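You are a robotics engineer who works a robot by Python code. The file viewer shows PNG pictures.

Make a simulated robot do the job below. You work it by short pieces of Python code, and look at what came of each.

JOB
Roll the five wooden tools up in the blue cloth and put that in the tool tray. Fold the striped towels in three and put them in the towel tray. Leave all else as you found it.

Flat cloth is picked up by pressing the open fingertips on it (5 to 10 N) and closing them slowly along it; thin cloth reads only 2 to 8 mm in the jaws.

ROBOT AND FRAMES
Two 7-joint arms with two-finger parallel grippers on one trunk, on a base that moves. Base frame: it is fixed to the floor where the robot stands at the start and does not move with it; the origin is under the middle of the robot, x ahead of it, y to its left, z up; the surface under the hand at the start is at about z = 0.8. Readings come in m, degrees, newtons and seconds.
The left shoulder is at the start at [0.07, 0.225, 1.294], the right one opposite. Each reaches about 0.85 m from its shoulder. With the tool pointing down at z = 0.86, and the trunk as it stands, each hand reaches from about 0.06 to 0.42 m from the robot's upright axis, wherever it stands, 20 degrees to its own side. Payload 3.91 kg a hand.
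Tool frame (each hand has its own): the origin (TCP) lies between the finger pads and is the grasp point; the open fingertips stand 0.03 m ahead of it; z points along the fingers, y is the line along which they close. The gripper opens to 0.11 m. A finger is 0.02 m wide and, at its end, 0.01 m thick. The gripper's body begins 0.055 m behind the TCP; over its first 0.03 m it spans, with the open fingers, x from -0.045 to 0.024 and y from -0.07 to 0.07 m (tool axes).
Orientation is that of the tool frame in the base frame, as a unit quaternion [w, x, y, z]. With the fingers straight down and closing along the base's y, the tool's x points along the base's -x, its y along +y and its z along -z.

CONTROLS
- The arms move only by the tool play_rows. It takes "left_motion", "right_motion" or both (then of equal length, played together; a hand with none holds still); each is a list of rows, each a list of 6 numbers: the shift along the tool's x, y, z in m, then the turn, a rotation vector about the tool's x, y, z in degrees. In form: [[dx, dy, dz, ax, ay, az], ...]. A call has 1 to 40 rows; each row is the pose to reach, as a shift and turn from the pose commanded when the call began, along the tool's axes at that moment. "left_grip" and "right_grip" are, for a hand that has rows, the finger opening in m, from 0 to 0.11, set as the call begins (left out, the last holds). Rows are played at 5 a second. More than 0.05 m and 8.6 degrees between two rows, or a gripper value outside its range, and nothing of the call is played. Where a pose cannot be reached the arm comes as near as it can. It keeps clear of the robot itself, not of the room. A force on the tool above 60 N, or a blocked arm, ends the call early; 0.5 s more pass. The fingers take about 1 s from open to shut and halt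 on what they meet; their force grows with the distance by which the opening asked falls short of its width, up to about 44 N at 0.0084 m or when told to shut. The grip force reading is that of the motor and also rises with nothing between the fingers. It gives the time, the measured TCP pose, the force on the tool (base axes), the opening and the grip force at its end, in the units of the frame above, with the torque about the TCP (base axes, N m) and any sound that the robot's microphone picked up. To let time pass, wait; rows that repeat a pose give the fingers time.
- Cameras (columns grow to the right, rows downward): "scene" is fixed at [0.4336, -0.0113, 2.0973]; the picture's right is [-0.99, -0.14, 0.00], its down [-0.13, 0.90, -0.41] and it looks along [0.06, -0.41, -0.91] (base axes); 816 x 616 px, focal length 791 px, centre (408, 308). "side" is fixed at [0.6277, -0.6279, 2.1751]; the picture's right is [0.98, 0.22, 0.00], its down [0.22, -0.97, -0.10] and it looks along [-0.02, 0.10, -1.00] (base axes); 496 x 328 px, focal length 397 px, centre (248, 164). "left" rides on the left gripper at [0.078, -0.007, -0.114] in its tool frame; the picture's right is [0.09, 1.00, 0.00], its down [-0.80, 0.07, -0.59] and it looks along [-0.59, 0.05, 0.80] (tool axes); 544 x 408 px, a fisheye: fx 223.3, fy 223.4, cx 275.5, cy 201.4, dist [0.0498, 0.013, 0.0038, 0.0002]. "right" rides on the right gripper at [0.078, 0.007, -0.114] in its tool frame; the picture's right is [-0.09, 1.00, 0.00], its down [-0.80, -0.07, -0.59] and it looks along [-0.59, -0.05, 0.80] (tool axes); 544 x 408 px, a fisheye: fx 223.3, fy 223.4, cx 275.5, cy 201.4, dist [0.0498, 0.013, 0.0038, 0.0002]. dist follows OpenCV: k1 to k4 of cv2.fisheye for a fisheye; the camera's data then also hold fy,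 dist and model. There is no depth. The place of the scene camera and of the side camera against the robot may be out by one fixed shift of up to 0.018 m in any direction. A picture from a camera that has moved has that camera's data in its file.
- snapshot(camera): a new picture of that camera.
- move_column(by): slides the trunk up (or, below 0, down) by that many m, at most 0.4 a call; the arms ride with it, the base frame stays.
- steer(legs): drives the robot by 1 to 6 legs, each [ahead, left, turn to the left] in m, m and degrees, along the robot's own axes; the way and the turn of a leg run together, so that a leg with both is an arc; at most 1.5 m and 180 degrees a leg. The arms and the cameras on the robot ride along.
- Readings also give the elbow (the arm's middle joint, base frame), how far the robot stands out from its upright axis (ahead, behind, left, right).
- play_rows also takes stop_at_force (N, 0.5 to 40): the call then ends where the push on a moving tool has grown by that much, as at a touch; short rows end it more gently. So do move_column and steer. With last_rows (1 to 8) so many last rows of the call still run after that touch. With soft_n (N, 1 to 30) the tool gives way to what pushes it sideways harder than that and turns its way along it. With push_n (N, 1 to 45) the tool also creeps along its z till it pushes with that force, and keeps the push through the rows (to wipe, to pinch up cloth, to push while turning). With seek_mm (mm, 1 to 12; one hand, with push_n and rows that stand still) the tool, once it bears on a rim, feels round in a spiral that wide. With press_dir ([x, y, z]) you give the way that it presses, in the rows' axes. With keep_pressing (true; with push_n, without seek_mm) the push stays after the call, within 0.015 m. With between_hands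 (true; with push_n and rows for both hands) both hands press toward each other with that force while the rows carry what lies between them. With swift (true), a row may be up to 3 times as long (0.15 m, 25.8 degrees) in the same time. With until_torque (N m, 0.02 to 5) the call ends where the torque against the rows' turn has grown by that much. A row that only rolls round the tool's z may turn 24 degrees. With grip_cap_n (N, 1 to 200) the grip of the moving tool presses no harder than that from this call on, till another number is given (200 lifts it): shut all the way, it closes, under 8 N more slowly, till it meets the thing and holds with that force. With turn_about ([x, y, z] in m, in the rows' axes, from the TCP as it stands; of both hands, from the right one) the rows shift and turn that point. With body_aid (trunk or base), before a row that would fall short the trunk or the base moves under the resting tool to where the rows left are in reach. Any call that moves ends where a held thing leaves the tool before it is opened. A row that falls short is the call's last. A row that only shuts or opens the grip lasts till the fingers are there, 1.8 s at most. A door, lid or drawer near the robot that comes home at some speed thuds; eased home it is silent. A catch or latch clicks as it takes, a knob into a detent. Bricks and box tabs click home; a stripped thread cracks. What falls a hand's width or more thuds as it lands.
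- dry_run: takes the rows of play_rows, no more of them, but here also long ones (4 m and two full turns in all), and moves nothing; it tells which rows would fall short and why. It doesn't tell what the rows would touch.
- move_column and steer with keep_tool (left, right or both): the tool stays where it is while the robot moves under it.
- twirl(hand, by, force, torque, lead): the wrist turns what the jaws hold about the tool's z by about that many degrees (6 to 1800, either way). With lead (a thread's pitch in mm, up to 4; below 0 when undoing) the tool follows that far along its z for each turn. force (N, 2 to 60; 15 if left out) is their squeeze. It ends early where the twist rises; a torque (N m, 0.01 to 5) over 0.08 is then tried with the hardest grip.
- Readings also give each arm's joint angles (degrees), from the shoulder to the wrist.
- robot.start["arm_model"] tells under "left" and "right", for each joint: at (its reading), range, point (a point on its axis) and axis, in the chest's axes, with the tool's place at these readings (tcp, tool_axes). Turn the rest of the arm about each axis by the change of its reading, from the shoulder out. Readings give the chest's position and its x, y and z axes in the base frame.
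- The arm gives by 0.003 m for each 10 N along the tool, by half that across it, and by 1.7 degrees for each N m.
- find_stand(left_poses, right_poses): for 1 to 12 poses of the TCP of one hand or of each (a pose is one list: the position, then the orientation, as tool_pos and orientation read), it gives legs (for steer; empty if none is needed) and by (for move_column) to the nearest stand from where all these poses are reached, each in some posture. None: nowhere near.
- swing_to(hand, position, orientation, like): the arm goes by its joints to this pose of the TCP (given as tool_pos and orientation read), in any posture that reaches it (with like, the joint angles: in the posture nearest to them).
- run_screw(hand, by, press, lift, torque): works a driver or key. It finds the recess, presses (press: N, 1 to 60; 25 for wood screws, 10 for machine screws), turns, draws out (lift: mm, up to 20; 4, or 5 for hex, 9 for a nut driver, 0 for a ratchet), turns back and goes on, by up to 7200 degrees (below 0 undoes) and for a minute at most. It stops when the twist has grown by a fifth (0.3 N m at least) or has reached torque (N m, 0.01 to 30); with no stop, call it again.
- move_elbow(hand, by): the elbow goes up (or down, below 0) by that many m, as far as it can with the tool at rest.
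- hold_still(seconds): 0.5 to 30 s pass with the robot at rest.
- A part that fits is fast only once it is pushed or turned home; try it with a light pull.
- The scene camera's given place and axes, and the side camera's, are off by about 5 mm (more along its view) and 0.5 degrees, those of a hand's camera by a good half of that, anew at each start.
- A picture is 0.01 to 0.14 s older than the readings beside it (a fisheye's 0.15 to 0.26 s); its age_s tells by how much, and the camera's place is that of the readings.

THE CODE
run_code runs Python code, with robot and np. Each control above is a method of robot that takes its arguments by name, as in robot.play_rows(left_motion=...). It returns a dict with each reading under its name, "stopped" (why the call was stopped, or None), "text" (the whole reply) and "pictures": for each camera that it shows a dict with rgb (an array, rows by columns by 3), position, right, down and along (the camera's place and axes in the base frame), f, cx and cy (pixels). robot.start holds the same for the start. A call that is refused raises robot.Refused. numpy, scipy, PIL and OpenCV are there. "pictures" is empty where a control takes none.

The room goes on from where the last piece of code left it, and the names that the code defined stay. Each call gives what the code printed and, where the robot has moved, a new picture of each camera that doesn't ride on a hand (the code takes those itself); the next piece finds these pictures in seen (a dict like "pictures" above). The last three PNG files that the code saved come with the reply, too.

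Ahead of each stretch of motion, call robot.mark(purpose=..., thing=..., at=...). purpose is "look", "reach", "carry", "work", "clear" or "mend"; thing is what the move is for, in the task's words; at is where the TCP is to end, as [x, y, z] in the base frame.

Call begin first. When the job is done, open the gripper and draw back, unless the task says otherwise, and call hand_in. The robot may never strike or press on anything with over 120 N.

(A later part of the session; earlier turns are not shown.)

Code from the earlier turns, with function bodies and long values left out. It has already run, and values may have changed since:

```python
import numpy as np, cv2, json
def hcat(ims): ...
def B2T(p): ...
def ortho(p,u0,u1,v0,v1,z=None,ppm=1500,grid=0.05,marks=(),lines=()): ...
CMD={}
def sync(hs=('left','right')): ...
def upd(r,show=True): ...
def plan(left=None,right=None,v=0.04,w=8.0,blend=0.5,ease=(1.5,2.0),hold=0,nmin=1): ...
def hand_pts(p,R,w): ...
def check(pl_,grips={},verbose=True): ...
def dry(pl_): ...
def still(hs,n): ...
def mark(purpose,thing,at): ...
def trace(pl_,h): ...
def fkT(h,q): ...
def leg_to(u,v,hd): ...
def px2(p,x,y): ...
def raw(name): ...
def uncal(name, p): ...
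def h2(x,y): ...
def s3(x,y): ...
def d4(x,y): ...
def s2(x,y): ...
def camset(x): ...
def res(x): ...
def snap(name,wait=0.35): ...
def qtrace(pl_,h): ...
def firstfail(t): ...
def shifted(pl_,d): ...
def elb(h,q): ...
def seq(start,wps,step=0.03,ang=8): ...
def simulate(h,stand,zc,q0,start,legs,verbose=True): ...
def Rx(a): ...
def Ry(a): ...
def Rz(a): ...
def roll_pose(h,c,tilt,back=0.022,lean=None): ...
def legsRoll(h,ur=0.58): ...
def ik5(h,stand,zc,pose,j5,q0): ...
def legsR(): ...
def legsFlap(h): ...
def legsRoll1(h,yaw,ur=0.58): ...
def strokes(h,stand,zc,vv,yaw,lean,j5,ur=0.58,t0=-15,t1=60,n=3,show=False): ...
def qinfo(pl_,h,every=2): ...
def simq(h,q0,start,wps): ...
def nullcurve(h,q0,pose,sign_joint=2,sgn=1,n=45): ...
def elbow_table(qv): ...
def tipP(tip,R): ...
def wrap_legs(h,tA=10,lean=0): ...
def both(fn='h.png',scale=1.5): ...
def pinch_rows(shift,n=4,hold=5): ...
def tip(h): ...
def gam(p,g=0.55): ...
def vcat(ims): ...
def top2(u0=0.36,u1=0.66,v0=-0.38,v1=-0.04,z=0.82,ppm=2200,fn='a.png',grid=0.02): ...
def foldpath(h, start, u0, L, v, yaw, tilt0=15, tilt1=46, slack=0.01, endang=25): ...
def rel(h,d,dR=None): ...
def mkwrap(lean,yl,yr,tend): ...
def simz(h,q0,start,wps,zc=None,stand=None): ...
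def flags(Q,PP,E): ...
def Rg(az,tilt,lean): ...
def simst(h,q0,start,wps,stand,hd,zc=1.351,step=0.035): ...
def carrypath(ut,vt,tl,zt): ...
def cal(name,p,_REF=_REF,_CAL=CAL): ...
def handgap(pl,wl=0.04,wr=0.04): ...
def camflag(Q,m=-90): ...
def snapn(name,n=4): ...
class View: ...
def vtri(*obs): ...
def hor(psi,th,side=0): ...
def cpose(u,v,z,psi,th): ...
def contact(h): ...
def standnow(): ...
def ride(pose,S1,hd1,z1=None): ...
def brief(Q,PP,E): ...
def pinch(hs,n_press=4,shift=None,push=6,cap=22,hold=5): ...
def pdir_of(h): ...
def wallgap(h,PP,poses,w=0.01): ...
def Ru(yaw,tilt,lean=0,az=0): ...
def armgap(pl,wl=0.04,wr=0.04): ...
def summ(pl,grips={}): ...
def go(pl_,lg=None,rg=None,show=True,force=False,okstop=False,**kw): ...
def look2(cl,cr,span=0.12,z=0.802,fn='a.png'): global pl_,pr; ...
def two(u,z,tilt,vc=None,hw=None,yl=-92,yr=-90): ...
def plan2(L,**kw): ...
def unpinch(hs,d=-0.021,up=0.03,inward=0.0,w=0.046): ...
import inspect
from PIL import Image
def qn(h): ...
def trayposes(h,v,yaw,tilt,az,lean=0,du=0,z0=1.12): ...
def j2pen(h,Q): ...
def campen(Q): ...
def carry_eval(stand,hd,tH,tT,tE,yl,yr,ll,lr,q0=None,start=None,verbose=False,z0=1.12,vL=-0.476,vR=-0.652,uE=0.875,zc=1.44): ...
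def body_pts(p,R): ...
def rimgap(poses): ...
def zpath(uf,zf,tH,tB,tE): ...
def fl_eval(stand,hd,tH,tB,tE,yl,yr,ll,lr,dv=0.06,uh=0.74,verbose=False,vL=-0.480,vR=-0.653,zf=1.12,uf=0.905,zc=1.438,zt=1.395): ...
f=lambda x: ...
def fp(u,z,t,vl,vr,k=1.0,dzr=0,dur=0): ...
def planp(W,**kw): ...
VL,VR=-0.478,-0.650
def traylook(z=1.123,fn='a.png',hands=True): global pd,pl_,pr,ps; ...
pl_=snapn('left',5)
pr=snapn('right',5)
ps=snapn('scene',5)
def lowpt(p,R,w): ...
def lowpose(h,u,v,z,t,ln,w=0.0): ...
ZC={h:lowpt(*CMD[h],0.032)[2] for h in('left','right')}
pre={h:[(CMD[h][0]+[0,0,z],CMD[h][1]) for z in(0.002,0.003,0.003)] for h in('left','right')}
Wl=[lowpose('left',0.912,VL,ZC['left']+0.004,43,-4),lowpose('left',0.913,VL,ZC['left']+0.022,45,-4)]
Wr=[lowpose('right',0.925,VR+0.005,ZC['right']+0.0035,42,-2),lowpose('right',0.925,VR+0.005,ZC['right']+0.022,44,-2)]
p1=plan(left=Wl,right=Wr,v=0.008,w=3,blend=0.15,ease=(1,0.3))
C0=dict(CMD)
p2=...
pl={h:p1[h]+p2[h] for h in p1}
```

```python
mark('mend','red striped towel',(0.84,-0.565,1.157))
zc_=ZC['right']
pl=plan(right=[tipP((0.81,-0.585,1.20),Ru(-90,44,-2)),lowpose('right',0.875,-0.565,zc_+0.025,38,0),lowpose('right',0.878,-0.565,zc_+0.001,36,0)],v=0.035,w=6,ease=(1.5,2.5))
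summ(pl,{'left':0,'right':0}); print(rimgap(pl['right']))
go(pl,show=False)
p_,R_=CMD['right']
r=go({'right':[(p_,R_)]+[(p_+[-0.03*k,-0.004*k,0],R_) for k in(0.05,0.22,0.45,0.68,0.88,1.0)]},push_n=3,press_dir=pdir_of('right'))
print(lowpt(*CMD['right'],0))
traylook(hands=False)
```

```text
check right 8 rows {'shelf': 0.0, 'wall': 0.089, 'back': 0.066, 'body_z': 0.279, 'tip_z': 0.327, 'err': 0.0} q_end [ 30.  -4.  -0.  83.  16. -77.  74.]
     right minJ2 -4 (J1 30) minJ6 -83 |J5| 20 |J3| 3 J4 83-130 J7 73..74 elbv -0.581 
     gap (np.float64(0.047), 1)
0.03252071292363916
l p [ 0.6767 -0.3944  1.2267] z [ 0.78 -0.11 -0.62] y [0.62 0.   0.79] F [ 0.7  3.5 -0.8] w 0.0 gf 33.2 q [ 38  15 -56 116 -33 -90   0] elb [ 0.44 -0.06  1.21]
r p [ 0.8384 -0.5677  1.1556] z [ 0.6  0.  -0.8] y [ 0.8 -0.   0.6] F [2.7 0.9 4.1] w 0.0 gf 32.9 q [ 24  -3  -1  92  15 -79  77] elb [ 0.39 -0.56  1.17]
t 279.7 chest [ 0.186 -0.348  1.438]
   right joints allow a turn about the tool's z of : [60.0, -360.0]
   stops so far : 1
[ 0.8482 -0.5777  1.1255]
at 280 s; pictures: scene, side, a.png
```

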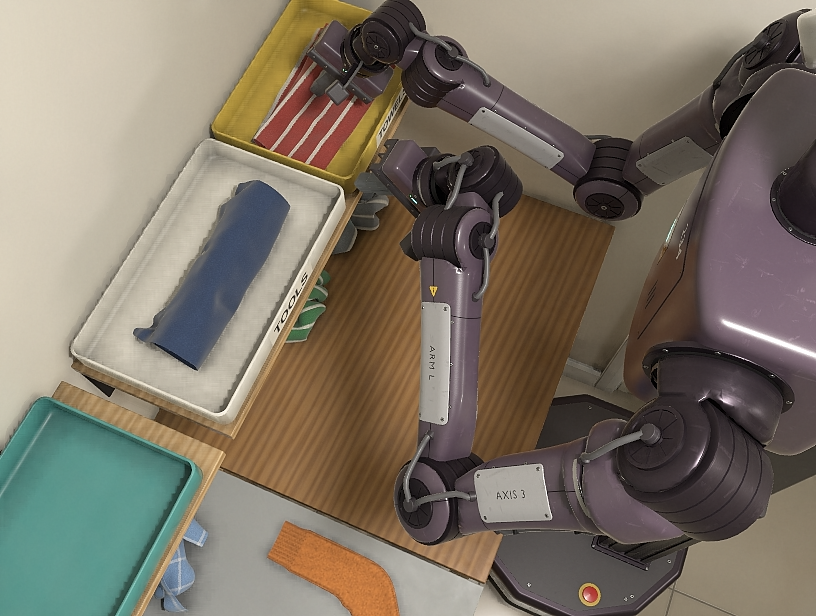

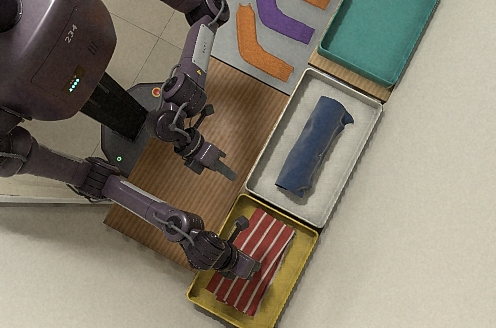

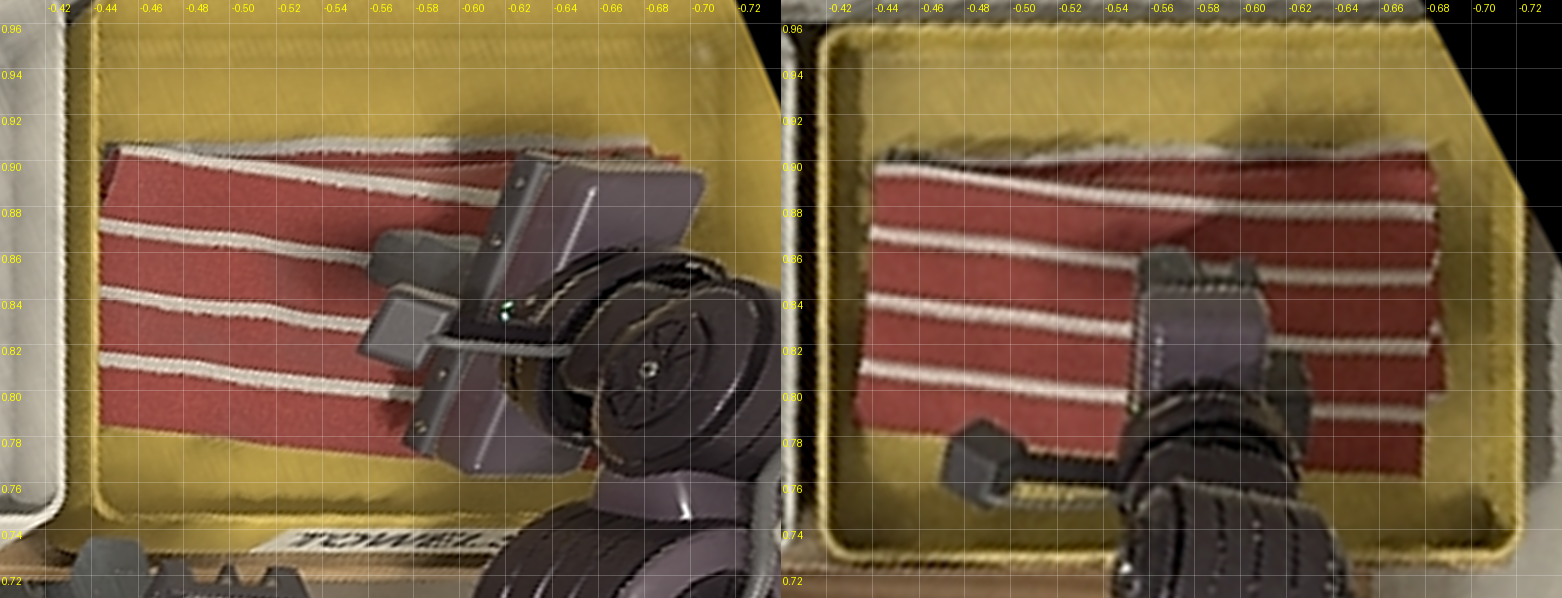

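```python
mark('mend','red striped towel',(0.89,-0.648,1.157))
zc_=1.1255
pl=plan(right=[lowpose('right',0.848,-0.575,zc_+0.014,36,0),lowpose('right',0.850,-0.640,zc_+0.014,36,-1),lowpose('right',0.858,-0.648,zc_+0.0028,36,-1)],v=0.03,w=6,ease=(1,1),blend=0.4)
C0=dict(CMD); CMD['right']=pl['right'][-1]
p2=plan(right=[lowpose('right',0.903,-0.648,zc_+0.0028,37,-1)],v=0.009,ease=(0.6,1.5)); CMD.update(C0)
pl={'right':pl['right']+p2['right']}
summ(pl,{'left':0,'right':0})
r=go(pl)
traylook(hands=False); pr=snapn('right',3)
hcat([ortho(gam(pr,0.75),0.74,0.95,-0.72,-0.50,z=1.126,ppm=3000,grid=0.02)]).save('c.png')
```

```text
check right 10 rows {'shelf': 0.0, 'wall': 0.038, 'back': 0.041, 'body_z': 0.317, 'tip_z': 0.328, 'err': 0.0} q_end [ 36.  -2.  12.  76.   8. -74.  70.]
     right minJ2 -2 (J1 28) minJ6 -81 |J5| 13 |J3| 12 J4 76-92 J7 70..75 elbv -0.565 
     gap (np.float64(0.076), 0)
l p [ 0.6773 -0.3947  1.2265] z [ 0.78 -0.11 -0.62] y [0.62 0.   0.79] F [ 0.5  3.2 -0.3] w 0.0 gf 33.9 q [ 38  15 -56 116 -33 -90   0] elb [ 0.44 -0.06  1.21]
r p [ 0.8931 -0.6485  1.1569] z [ 0.6  -0.02 -0.8 ] y [0.8 0.  0.6] F [0.5 1.2 0.6] w 0.0 gf 33.3 q [ 35  -2  12  77   9 -74  69] elb [ 0.44 -0.57  1.2 ]
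t 282.0 chest [ 0.188 -0.348  1.438]
   right joints allow a turn about the tool's z of : [100.0, -360.0]
   stops so far : 1
at 282 s; pictures: scene, side, a.png, c.png
```

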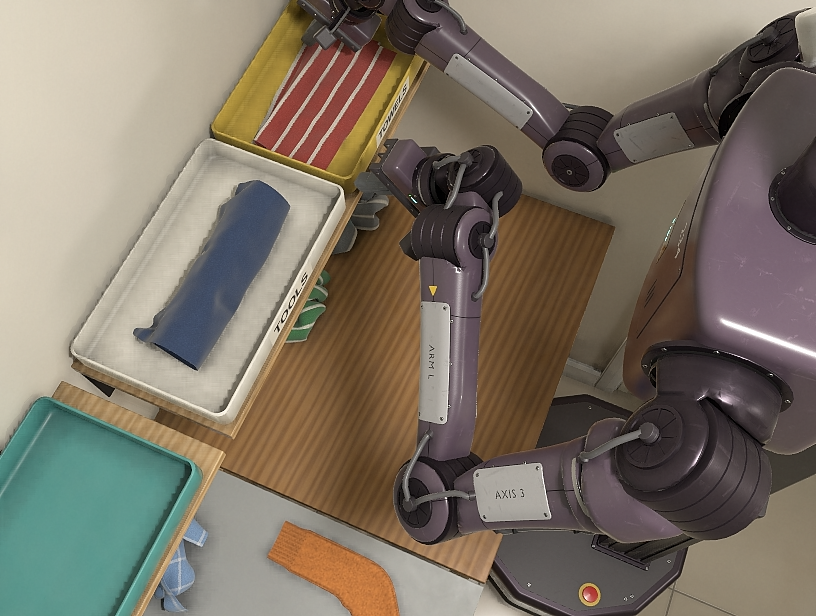

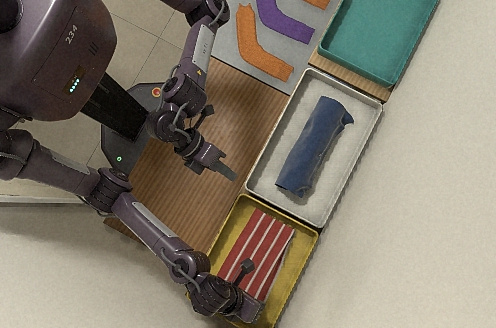

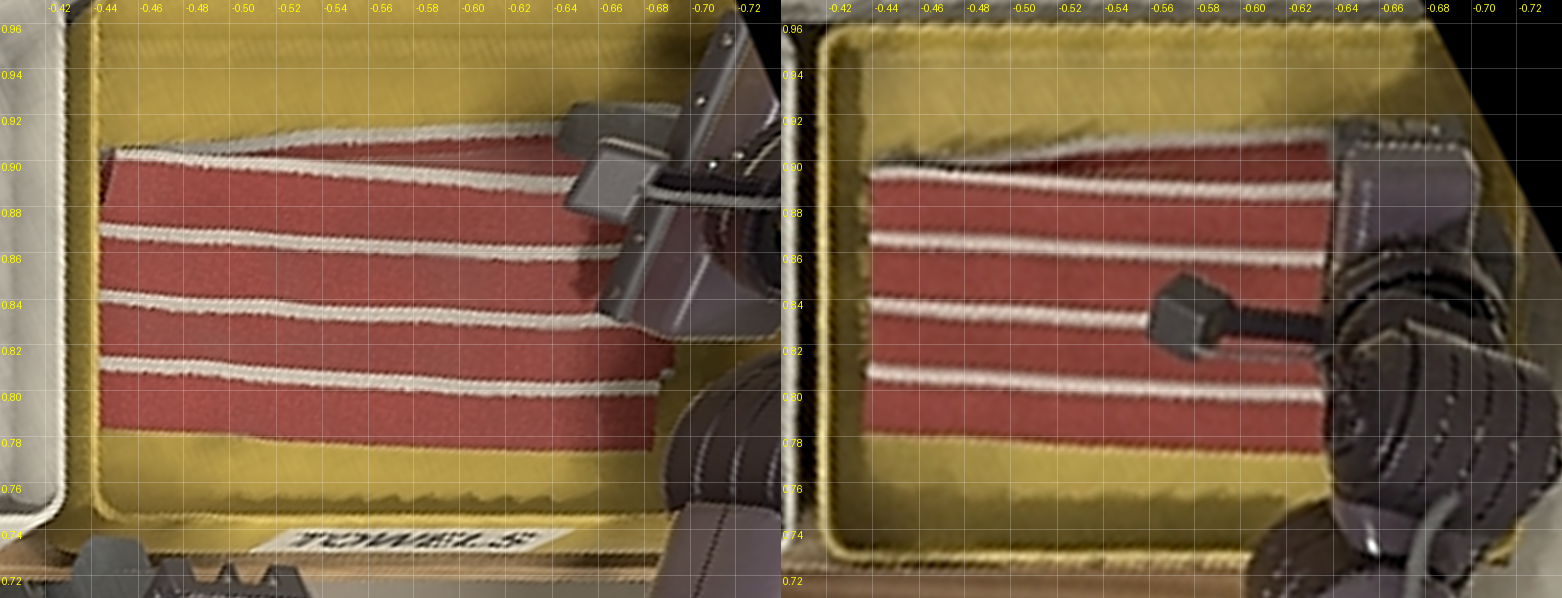

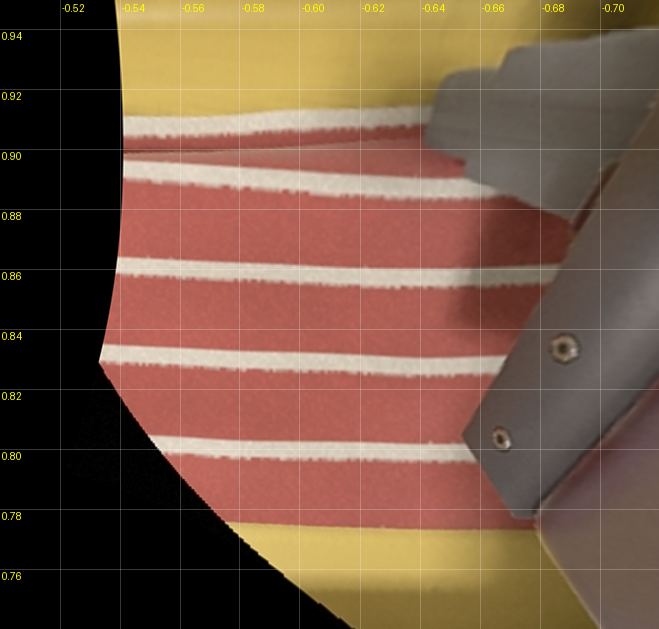

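```python
Wr=[lowpose('right',0.902,-0.648,1.16,39,-1),tipP((0.84,-0.625,1.195),Ru(-90,46,-1)),tipP((0.69,-0.56,1.195),Ru(-90,48,0)),tipP((0.675,-0.50,1.09),Ru(-90,46,0)),tipP((0.69,-0.46,1.0),Ru(-90,48,0))]
Wl=[CMD['left'],tipP((0.695,-0.385,1.20),Ru(-90,52,-6)),tipP((0.68,-0.32,1.15),Ru(-92,52,-6)),tipP((0.675,-0.26,1.08),Ru(-94,50,-5)),tipP((0.69,-0.22,1.0),Ru(-95,50,-4))]
pl=plan(left=Wl,right=Wr,v=0.045,w=7,ease=(2,2.5)); summ(pl,{'left':0,'right':0}); print(rimgap(pl['right']),rimgap(pl['left'])); print(dry(pl)[:300])
for h in pl: qinfo(pl,h,3)
```

```text
check left 13 rows {'shelf': 0.033, 'wall': 0.294, 'back': 0.253, 'body_z': 0.198, 'tip_z': 0.192, 'err': 0.0} q_end [  71.   45. -124.  111.   12.  -59.    8.]
 check right 13 rows {'shelf': 0.0, 'wall': 0.014, 'back': 0.042, 'body_z': 0.203, 'tip_z': 0.193, 'err': 0.0} q_end [ -9.  14. -34. 109.  33. -48.  95.]
     left minJ2 14 (J1 39) minJ6 -91 |J5| 33 |J3| 124 J4 111-124 J7 0..15 elbv -0.062 CAM
     right minJ2 -6 (J1 16) minJ6 -80 |J5| 33 |J3| 34 J4 78-132 J7 69..95 elbv -0.656 
     gap (np.float64(0.098), 12)
0.02010051880644563 0.04956375339828123
every row is in reach
     0 [ 39.  14. -57. 115. -33. -91.   0.] elb [ 0.446 -0.062  1.214] CAM 
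     3 [ 37.  22. -58. 119. -33. -87.   3.] elb [ 0.435 -0.025  1.218]  
     6 [ 44.  38. -71. 124. -30. -78.  12.] elb [0.43  0.051 1.265]  
     9 [  68.   48. -110.  120.   -4.  -66.   13.] elb [0.45 0.09 1.35]  
     12 [  71.   45. -124.  111.   12.  -59.    8.] elb [0.462 0.079 1.353]  
     0 [ 36.  -2.  12.  78.   9. -75.  69.] elb [ 0.444 -0.564  1.206]  
     3 [ 16.  -6.   7. 111.  12. -80.  70.] elb [ 0.354 -0.543  1.157]  
     6 [ -7.   5.  -9. 132.  20. -77.  80.] elb [ 0.236 -0.596  1.14 ]  
     9 [-11.  18. -30. 123.  33. -61.  92.] elb [ 0.217 -0.656  1.153]  
     12 [ -9.  14. -34. 109.  33. -48.  95.] elb [ 0.222 -0.634  1.147]
at 282 s; pictures: scene, side
```

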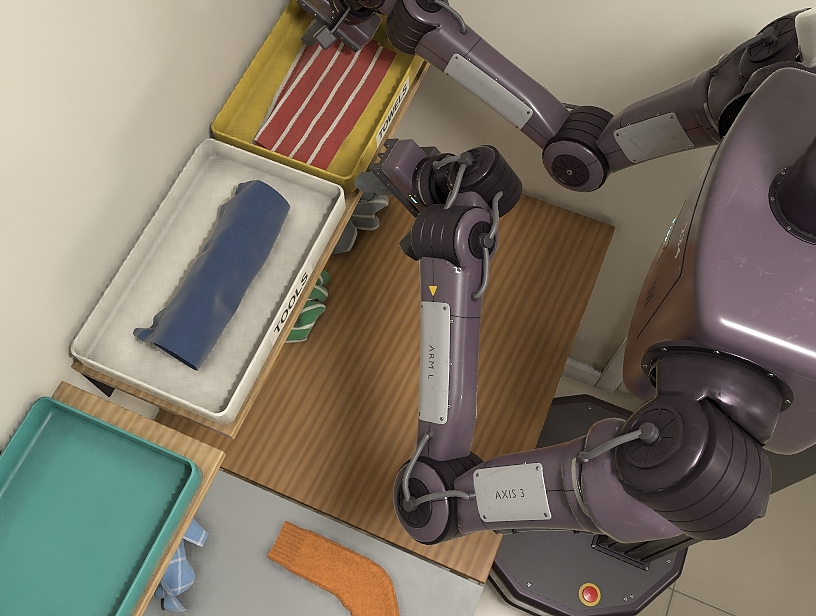

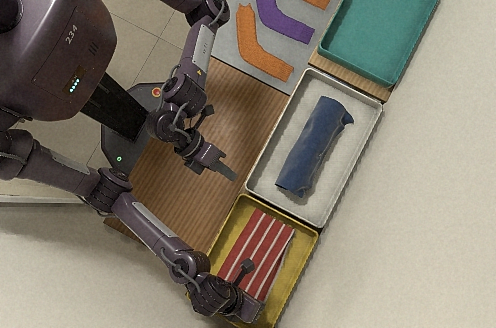

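```python
s0,h0,z0=standnow()
upR=[lowpose('right',0.902,-0.648,1.16,39,-1),tipP((0.85,-0.63,1.20),Ru(-90,46,-1)),tipP((0.76,-0.60,1.21),Ru(-90,48,0))]
QR,_,_=simst('right',qn('right'),CMD['right'],upR,s0,h0,z0)
for S1 in[(0.125,-0.27),(0.10,-0.27)]:
  for tl,yl in((30,-95),(40,-95),(30,-80),(40,-110)):
    stR=ride(upR[-1],S1,0); stL=ride(CMD['left'],S1,0)
    Wr=[tipP((0.675,-0.49,1.10),Ru(-90,tl*0.5+20,0)),tipP((0.70,-0.45,1.0),Ru(-90,tl+5,0))]
    Wl=[tipP((0.67,-0.27,1.10),Ru(yl*0.5-45,tl*0.5+20,-4)),tipP((0.70,-0.22,1.0),Ru(yl,tl+5,-4))]
    a=simst('right',QR[-1],stR,Wr,S1,0,z0); b=simst('left',qn('left'),stL,Wl,S1,0,z0)
    print(S1,tl,yl,'\n  r',brief(*a),'\n  l',brief(*b))
```

```text
(0.125, -0.27) 30 -95 
  r [ -0.  -3.  -7.  99.  16. -64.  80.] J2>-5 J6>-82 |J5|<16 J4>99 ev -0.49 sh 0.072 
  l [ 30.  24. -53.  92. -28. -63. -13.] J2>11 J6>-88 |J5|<39 J4>92 ev 0.00 sh 0.071
(0.125, -0.27) 40 -95 
  r [ -6.  -8.  -3. 102.  12. -50.  77.] J2>-8 J6>-80 |J5|<14 J4>102 ev -0.47 sh 0.094 
  l [ 44.  33. -81.  95. -10. -59.  -4.] J2>16 J6>-87 |J5|<36 J4>95 ev 0.02 sh 0.093
(0.125, -0.27) 30 -80 
  r [ -0.  -3.  -7.  99.  16. -64.  80.] J2>-5 J6>-82 |J5|<16 J4>99 ev -0.49 sh 0.072 
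  l [ 26.  23. -49.  92. -24. -64.  -5.] J2>11 J6>-88 |J5|<35 J4>92 ev 0.00 sh 0.071
(0.125, -0.27) 40 -110 
  r [ -6.  -8.  -3. 102.  12. -50.  77.] J2>-8 J6>-80 |J5|<14 J4>102 ev -0.47 sh 0.094 
  l [ 48.  33. -85.  95. -12. -58. -14.] J2>16 J6>-87 |J5|<39 J4>95 ev 0.02 sh 0.093
(0.1, -0.27) 30 -95 
  r [  5.  -4.  -6.  94.  15. -64.  79.] J2>-5 J6>-81 |J5|<15 J4>94 ev -0.48 sh 0.072 
  l [ 32.  22. -51.  87. -28. -61. -15.] J2>10 J6>-87 |J5|<39 J4>87 ev -0.00 sh 0.071
(0.1, -0.27) 40 -95 
  r [ -2.  -9.  -3.  97.  12. -50.  77.] J2>-9 J6>-79 |J5|<14 J4>97 ev -0.47 sh 0.094 
  l [ 43.  30. -76.  90. -11. -56.  -7.] J2>15 J6>-87 |J5|<36 J4>90 ev 0.02 sh 0.093
(0.1, -0.27) 30 -80 
  r [  5.  -4.  -6.  94.  15. -64.  79.] J2>-5 J6>-81 |J5|<15 J4>94 ev -0.48 sh 0.072 
  l [ 29.  20. -48.  87. -25. -62.  -7.] J2>10 J6>-88 |J5|<36 J4>87 ev -0.00 sh 0.071
(0.1, -0.27) 40 -110 
  r [ -2.  -9.  -3.  97.  12. -50.  77.] J2>-9 J6>-79 |J5|<14 J4>97 ev -0.47 sh 0.094 
  l [ 47.  31. -81.  90. -13. -56. -17.] J2>15 J6>-86 |J5|<38 J4>90 ev 0.02 sh 0.093
at 282 s; pictures: none, as the robot has not moved
```

```python
mark('clear','red striped towel',(0.74,-0.60,1.23))
pl=plan(right=upR,v=0.045,w=7,ease=(2,2)); go(pl,show=False)
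mark('reach','green striped towel',(0.68,-0.335,0.925))
r=robot.steer(legs=[leg_to(0.125,-0.27,0)]); upd(r,False); sync(); print(standnow(),tip('left'),tip('right'))
Wr=[tipP((0.675,-0.49,1.10),Ru(-90,36,0)),tipP((0.695,-0.45,1.0),Ru(-90,36,0))]
Wl=[tipP((0.67,-0.27,1.10),Ru(-92,35,-4)),tipP((0.695,-0.22,1.0),Ru(-92,35,-4))]
pl=plan(left=Wl,right=Wr,v=0.045,w=7,ease=(2,2)); summ(pl,{'left':0,'right':0})
go(pl,lg=0.03,rg=0.03)
```

```text
(array([ 0.1293, -0.2737]), -0.1999999999999993, 1.4384) [ 0.6445 -0.3229  1.2087] [ 0.7034 -0.5261  1.2104]
 check left 7 rows {'shelf': 0.015, 'wall': 0.378, 'back': 0.253, 'body_z': 0.227, 'tip_z': 0.194, 'err': 0.0} q_end [ 29.  25. -52.  93. -28. -63. -11.]
 check right 7 rows {'shelf': 0.019, 'wall': 0.162, 'back': 0.253, 'body_z': 0.226, 'tip_z': 0.194, 'err': 0.0} q_end [ -1.  -5.  -7. 100.  17. -62.  77.]
     left minJ2 13 (J1 26) minJ6 -89 |J5| 38 |J3| 54 J4 93-114 J7 -11..-1 elbv 0.010 
     right minJ2 -5 (J1 7) minJ6 -82 |J5| 18 |J3| 7 J4 100-122 J7 70..77 elbv -0.481 
     gap (np.float64(0.065), 0)
l p [ 0.6797 -0.2202  1.0238] z [ 0.57 -0.07 -0.82] y [ 0.82 -0.04  0.57] F [-0.8  2.9 -0.2] w 0.03 gf 0.1 q [ 28  25 -51  94 -27 -64 -11] elb [0.34 0.06 1.2 ]
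r p [ 0.6799 -0.4522  1.0232] z [ 0.59  0.   -0.81] y [ 0.81 -0.    0.59] F [ 1.2  2.7 -0.3] w 0.03 gf 0.1 q [ -1  -5  -7 101  18 -62  77] elb [ 0.21 -0.47  1.14]
t 287.9 chest [ 0.132 -0.272  1.438]
   left joints allow a turn about the tool's z of : [250.0, -160.0]
   right joints allow a turn about the tool's z of : [10.0, -360.0]
   stops so far : 1
at 288 s; pictures: scene, side
```

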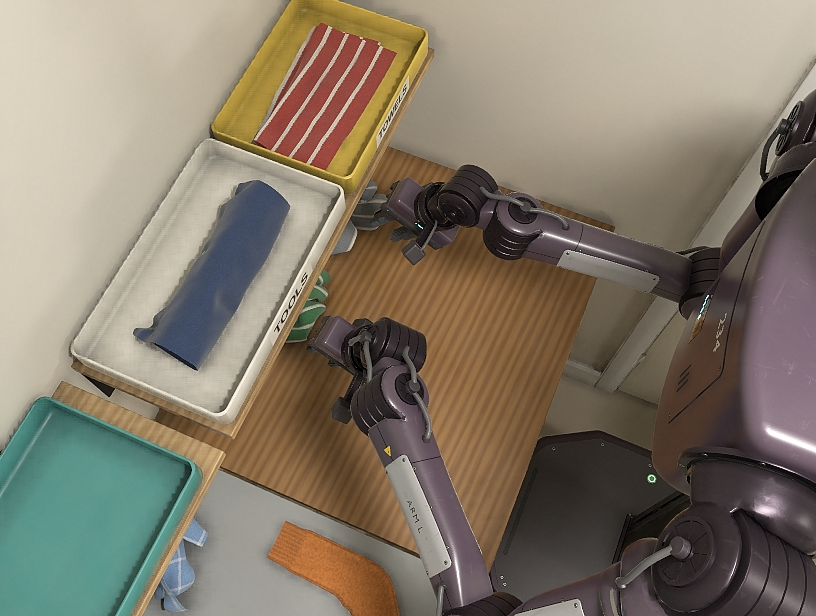

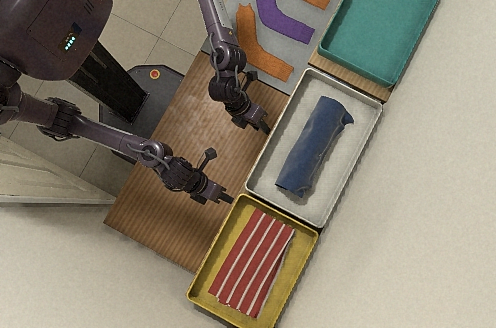

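```python
L1=snapn('left',5); R1=snapn('right',5)
Image.fromarray(np.hstack([L1['rgb'],R1['rgb']]).astype(np.uint8)).resize((1632,612),Image.LANCZOS).save('c.png')
VL1=View(L1,(0.86,-0.34,0.82),span=0.30,size=(850,850),up=(0,0,1),g=0.7); VR1=View(R1,(0.86,-0.34,0.82),span=0.30,size=(850,850),up=(0,0,1),g=0.7)
hcat([VL1.im,VR1.im]).save('a.png')
hcat([View(p,(0.84,-0.55,0.82),span=0.28,size=(850,750),up=(0,0,1),g=0.7).im for p in(L1,R1)]).save('b.png')
```

```text
at 288 s; pictures: c.png, a.png, b.png
```

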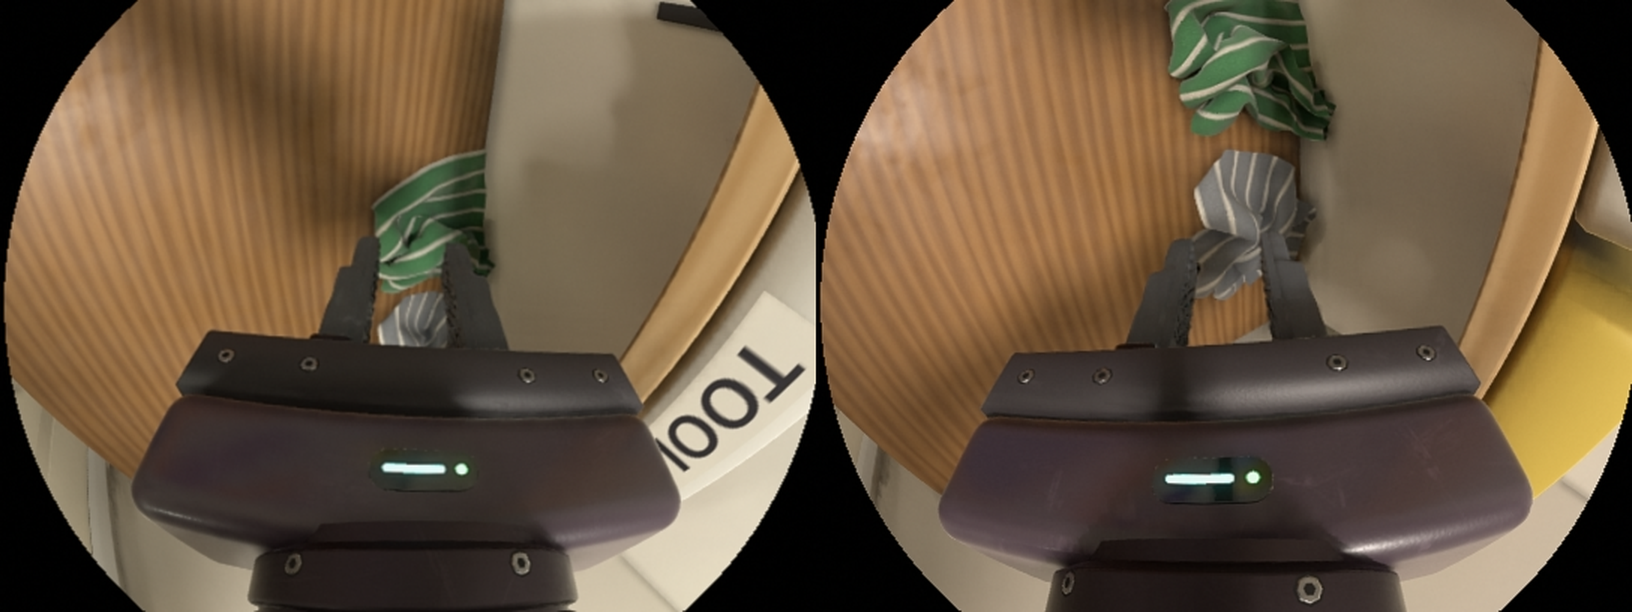

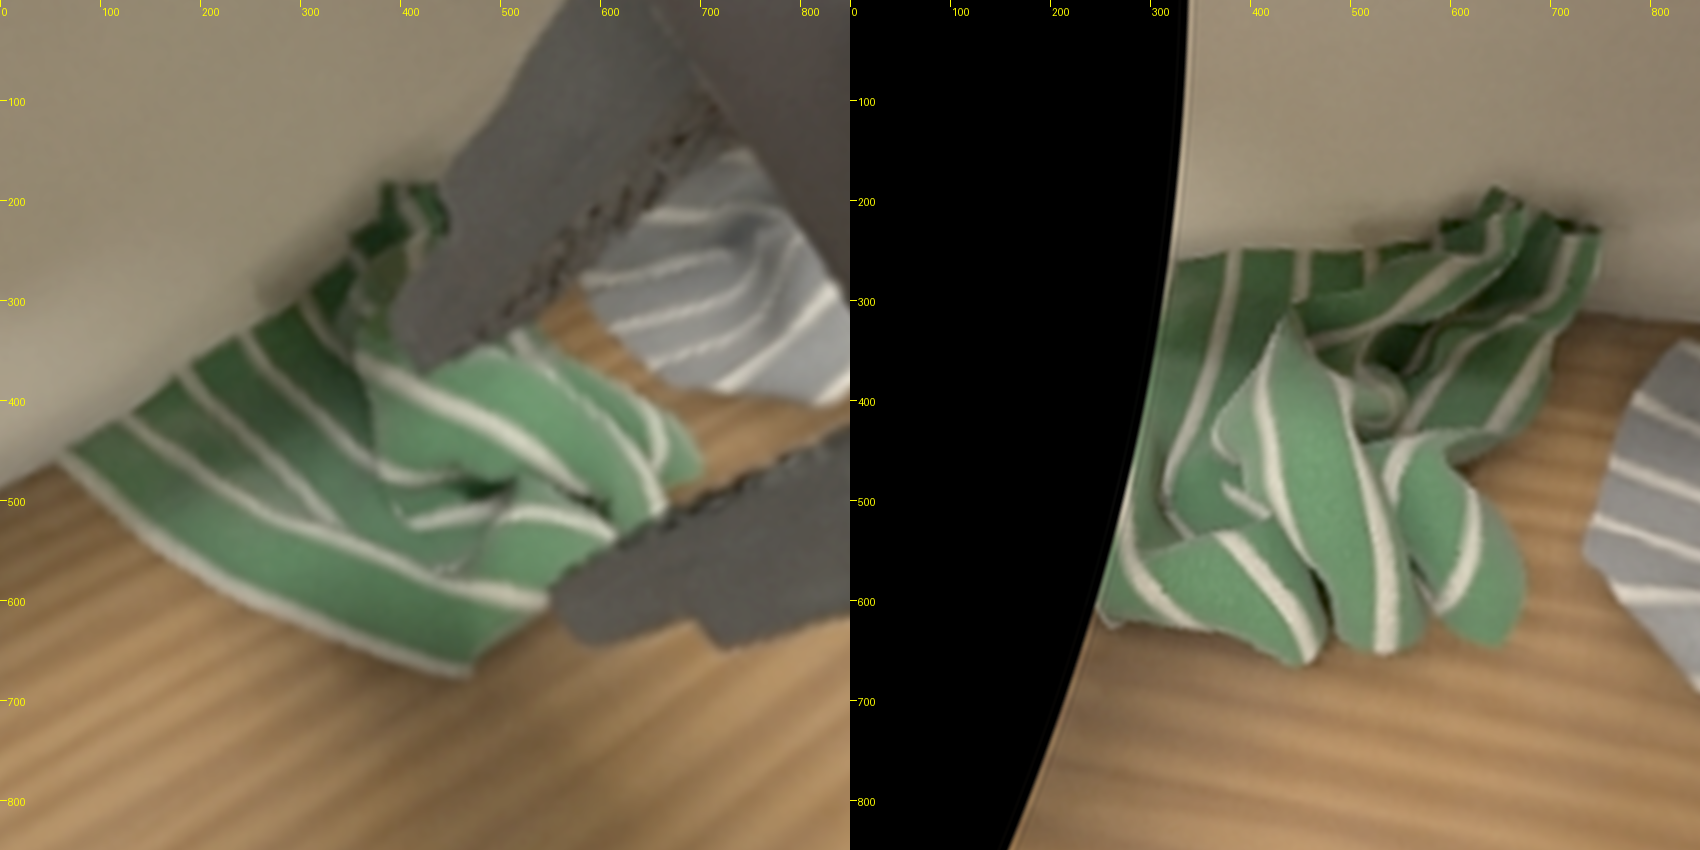

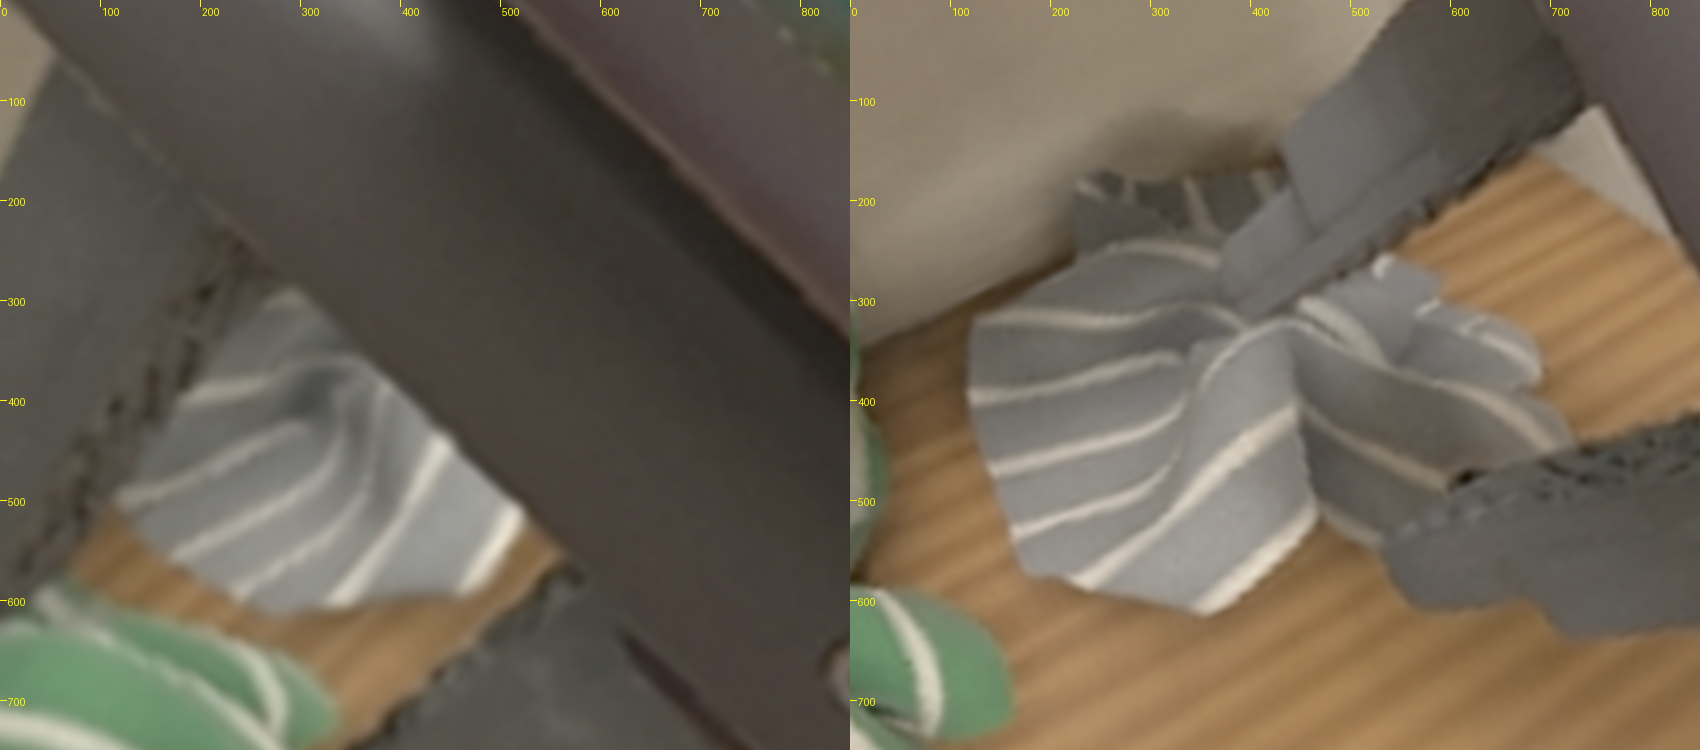

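```python
print('B',vtri((VL1,470,675),(VR1,262,625)))
for q in[(60,455),(160,545),(290,615),(120,418),(260,497)]: print(q,VL1.onz(*q,0.802).round(3))
ortho(gam(L1,0.7),0.74,0.98,-0.46,-0.20,z=0.803,ppm=3000,grid=0.02).save('a.png')
s0,h0,z0=standnow()
for zc in(1.35,1.30,1.25):
  for tl,az,yw in((45,-20,-70),(52,-20,-70),(52,-10,-85),(58,-20,-70)):
    st=(CMD['left'][0]+[0,0,zc-z0],CMD['left'][1])
    W=[tipP((0.82,-0.25,0.86),Ru(yw,tl,0,az)),tipP((0.905,-0.275,0.808),Ru(yw,tl,0,az))]
    print(zc,tl,az,brief(*simst('left',qn('left'),st,W,s0,h0,zc)),'bodyz %.3f'%hand_pts(*W[-1],0)[1][:,2].min())
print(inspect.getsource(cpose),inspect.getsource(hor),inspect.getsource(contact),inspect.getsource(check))
```

```text
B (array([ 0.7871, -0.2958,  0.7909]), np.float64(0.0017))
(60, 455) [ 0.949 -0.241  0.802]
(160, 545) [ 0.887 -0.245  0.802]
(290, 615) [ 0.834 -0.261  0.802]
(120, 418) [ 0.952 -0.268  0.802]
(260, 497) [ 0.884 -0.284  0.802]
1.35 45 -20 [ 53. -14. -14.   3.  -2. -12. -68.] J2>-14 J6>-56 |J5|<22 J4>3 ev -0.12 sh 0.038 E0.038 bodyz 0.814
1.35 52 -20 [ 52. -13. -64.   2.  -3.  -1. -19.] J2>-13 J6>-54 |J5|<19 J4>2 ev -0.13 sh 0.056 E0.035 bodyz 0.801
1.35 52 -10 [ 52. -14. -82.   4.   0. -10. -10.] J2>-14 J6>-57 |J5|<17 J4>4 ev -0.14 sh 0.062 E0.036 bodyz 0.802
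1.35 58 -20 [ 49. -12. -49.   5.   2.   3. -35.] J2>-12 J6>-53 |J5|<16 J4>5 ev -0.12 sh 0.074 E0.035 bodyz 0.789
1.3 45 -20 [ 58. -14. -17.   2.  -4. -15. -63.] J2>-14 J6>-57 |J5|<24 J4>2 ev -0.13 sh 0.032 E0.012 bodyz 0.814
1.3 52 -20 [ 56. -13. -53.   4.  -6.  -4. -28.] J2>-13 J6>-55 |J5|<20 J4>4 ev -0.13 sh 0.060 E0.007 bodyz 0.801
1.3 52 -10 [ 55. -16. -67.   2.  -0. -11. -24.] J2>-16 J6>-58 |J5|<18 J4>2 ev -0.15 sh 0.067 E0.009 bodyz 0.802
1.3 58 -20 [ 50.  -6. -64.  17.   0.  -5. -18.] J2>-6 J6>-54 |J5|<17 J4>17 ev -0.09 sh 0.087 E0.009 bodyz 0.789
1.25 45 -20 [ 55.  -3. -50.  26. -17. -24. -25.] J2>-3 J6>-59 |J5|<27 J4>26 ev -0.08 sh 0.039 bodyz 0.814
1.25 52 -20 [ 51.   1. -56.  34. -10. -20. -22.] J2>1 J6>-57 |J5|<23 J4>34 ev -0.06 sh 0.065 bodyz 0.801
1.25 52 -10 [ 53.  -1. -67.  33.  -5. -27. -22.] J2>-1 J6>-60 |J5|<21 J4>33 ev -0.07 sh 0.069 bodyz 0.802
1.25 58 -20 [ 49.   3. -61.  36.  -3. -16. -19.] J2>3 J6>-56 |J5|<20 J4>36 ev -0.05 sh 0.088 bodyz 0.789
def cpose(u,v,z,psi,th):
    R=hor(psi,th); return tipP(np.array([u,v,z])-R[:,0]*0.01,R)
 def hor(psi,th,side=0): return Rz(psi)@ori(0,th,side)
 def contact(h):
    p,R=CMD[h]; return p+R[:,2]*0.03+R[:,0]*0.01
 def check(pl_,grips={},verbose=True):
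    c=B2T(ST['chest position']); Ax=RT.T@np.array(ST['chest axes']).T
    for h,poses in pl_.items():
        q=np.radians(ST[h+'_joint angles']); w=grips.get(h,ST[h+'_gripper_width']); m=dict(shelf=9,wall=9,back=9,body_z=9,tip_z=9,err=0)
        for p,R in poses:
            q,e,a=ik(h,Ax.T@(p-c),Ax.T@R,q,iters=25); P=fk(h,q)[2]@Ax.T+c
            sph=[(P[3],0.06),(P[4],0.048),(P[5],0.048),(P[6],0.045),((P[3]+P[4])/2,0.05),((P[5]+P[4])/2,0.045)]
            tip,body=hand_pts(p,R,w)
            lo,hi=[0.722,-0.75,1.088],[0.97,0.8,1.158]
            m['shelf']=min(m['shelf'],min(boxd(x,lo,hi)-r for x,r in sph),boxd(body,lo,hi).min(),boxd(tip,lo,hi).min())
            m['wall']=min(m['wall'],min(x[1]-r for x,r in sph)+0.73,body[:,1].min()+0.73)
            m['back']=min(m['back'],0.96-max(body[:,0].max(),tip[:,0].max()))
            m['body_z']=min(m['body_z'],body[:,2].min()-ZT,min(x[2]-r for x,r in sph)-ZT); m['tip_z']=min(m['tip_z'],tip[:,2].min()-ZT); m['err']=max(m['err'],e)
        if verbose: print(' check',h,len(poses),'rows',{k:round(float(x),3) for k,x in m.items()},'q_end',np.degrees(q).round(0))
at 288 s; pictures: a.png
```

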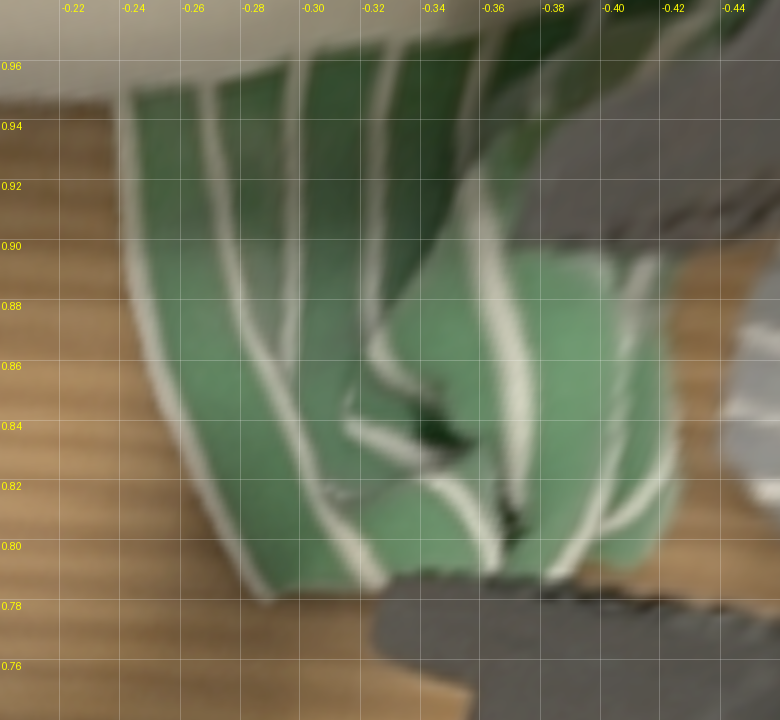

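```python
mark('reach','green striped towel',(0.86,-0.26,0.83))
r=robot.move_column(by=-0.15); upd(r,False); sync(); print(standnow(),tip('left'),tip('right'))
L2=snapn('left',5); R2=snapn('right',5)
VL2=View(L2,(0.86,-0.33,0.82),span=0.27,size=(850,750),up=(0,0,1),g=0.7); VR2=View(R2,(0.85,-0.36,0.82),span=0.27,size=(850,750),up=(0,0,1),g=0.7)
hcat([VL2.im,VR2.im]).save('a.png')
hcat([View(p,(0.83,-0.54,0.82),span=0.24,size=(850,750),up=(0,0,1),g=0.7).im for p in(L2,R2)]).save('b.png')
def lowR(u,v,z,R,w=0.0):
    P=hand_pts(np.zeros(3),R,w)[0]; zmin=P[:,2].min(); lp=P[P[:,2]<zmin+0.004].mean(0); lp[2]=zmin
    return (np.array([u,v,z])-lp,R)
W=[lowR(0.80,-0.235,0.865,Ru(-86,39,0,-10)),lowR(0.872,-0.262,0.845,Ru(-88,42,0,-15)),lowR(0.880,-0.265,0.810,Ru(-90,42,0,-15))]
pl=plan(left=W,v=0.035,ease=(1.5,2.5)); summ(pl,{'left':0,'right':0.03}); print(dry(pl)[:200])
```

```text
(array([ 0.1295, -0.274 ]), -0.1999999999999993, 1.2887) [ 0.6967 -0.223   0.8499] [ 0.6971 -0.4522  0.8497]
 check left 8 rows {'shelf': 0.01, 'wall': 0.42, 'back': 0.063, 'body_z': 0.032, 'tip_z': 0.01, 'err': 0.0} q_end [ 56.  -6. -58.  21. -16. -24. -35.]
     left minJ2 -6 (J1 56) minJ6 -62 |J5| 27 |J3| 58 J4 21-90 J7 -35..-13 elbv -0.092 
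     gap (np.float64(0.089), 0)
every row is in reach
at 290 s; pictures: scene, side, a.png, b.png
```

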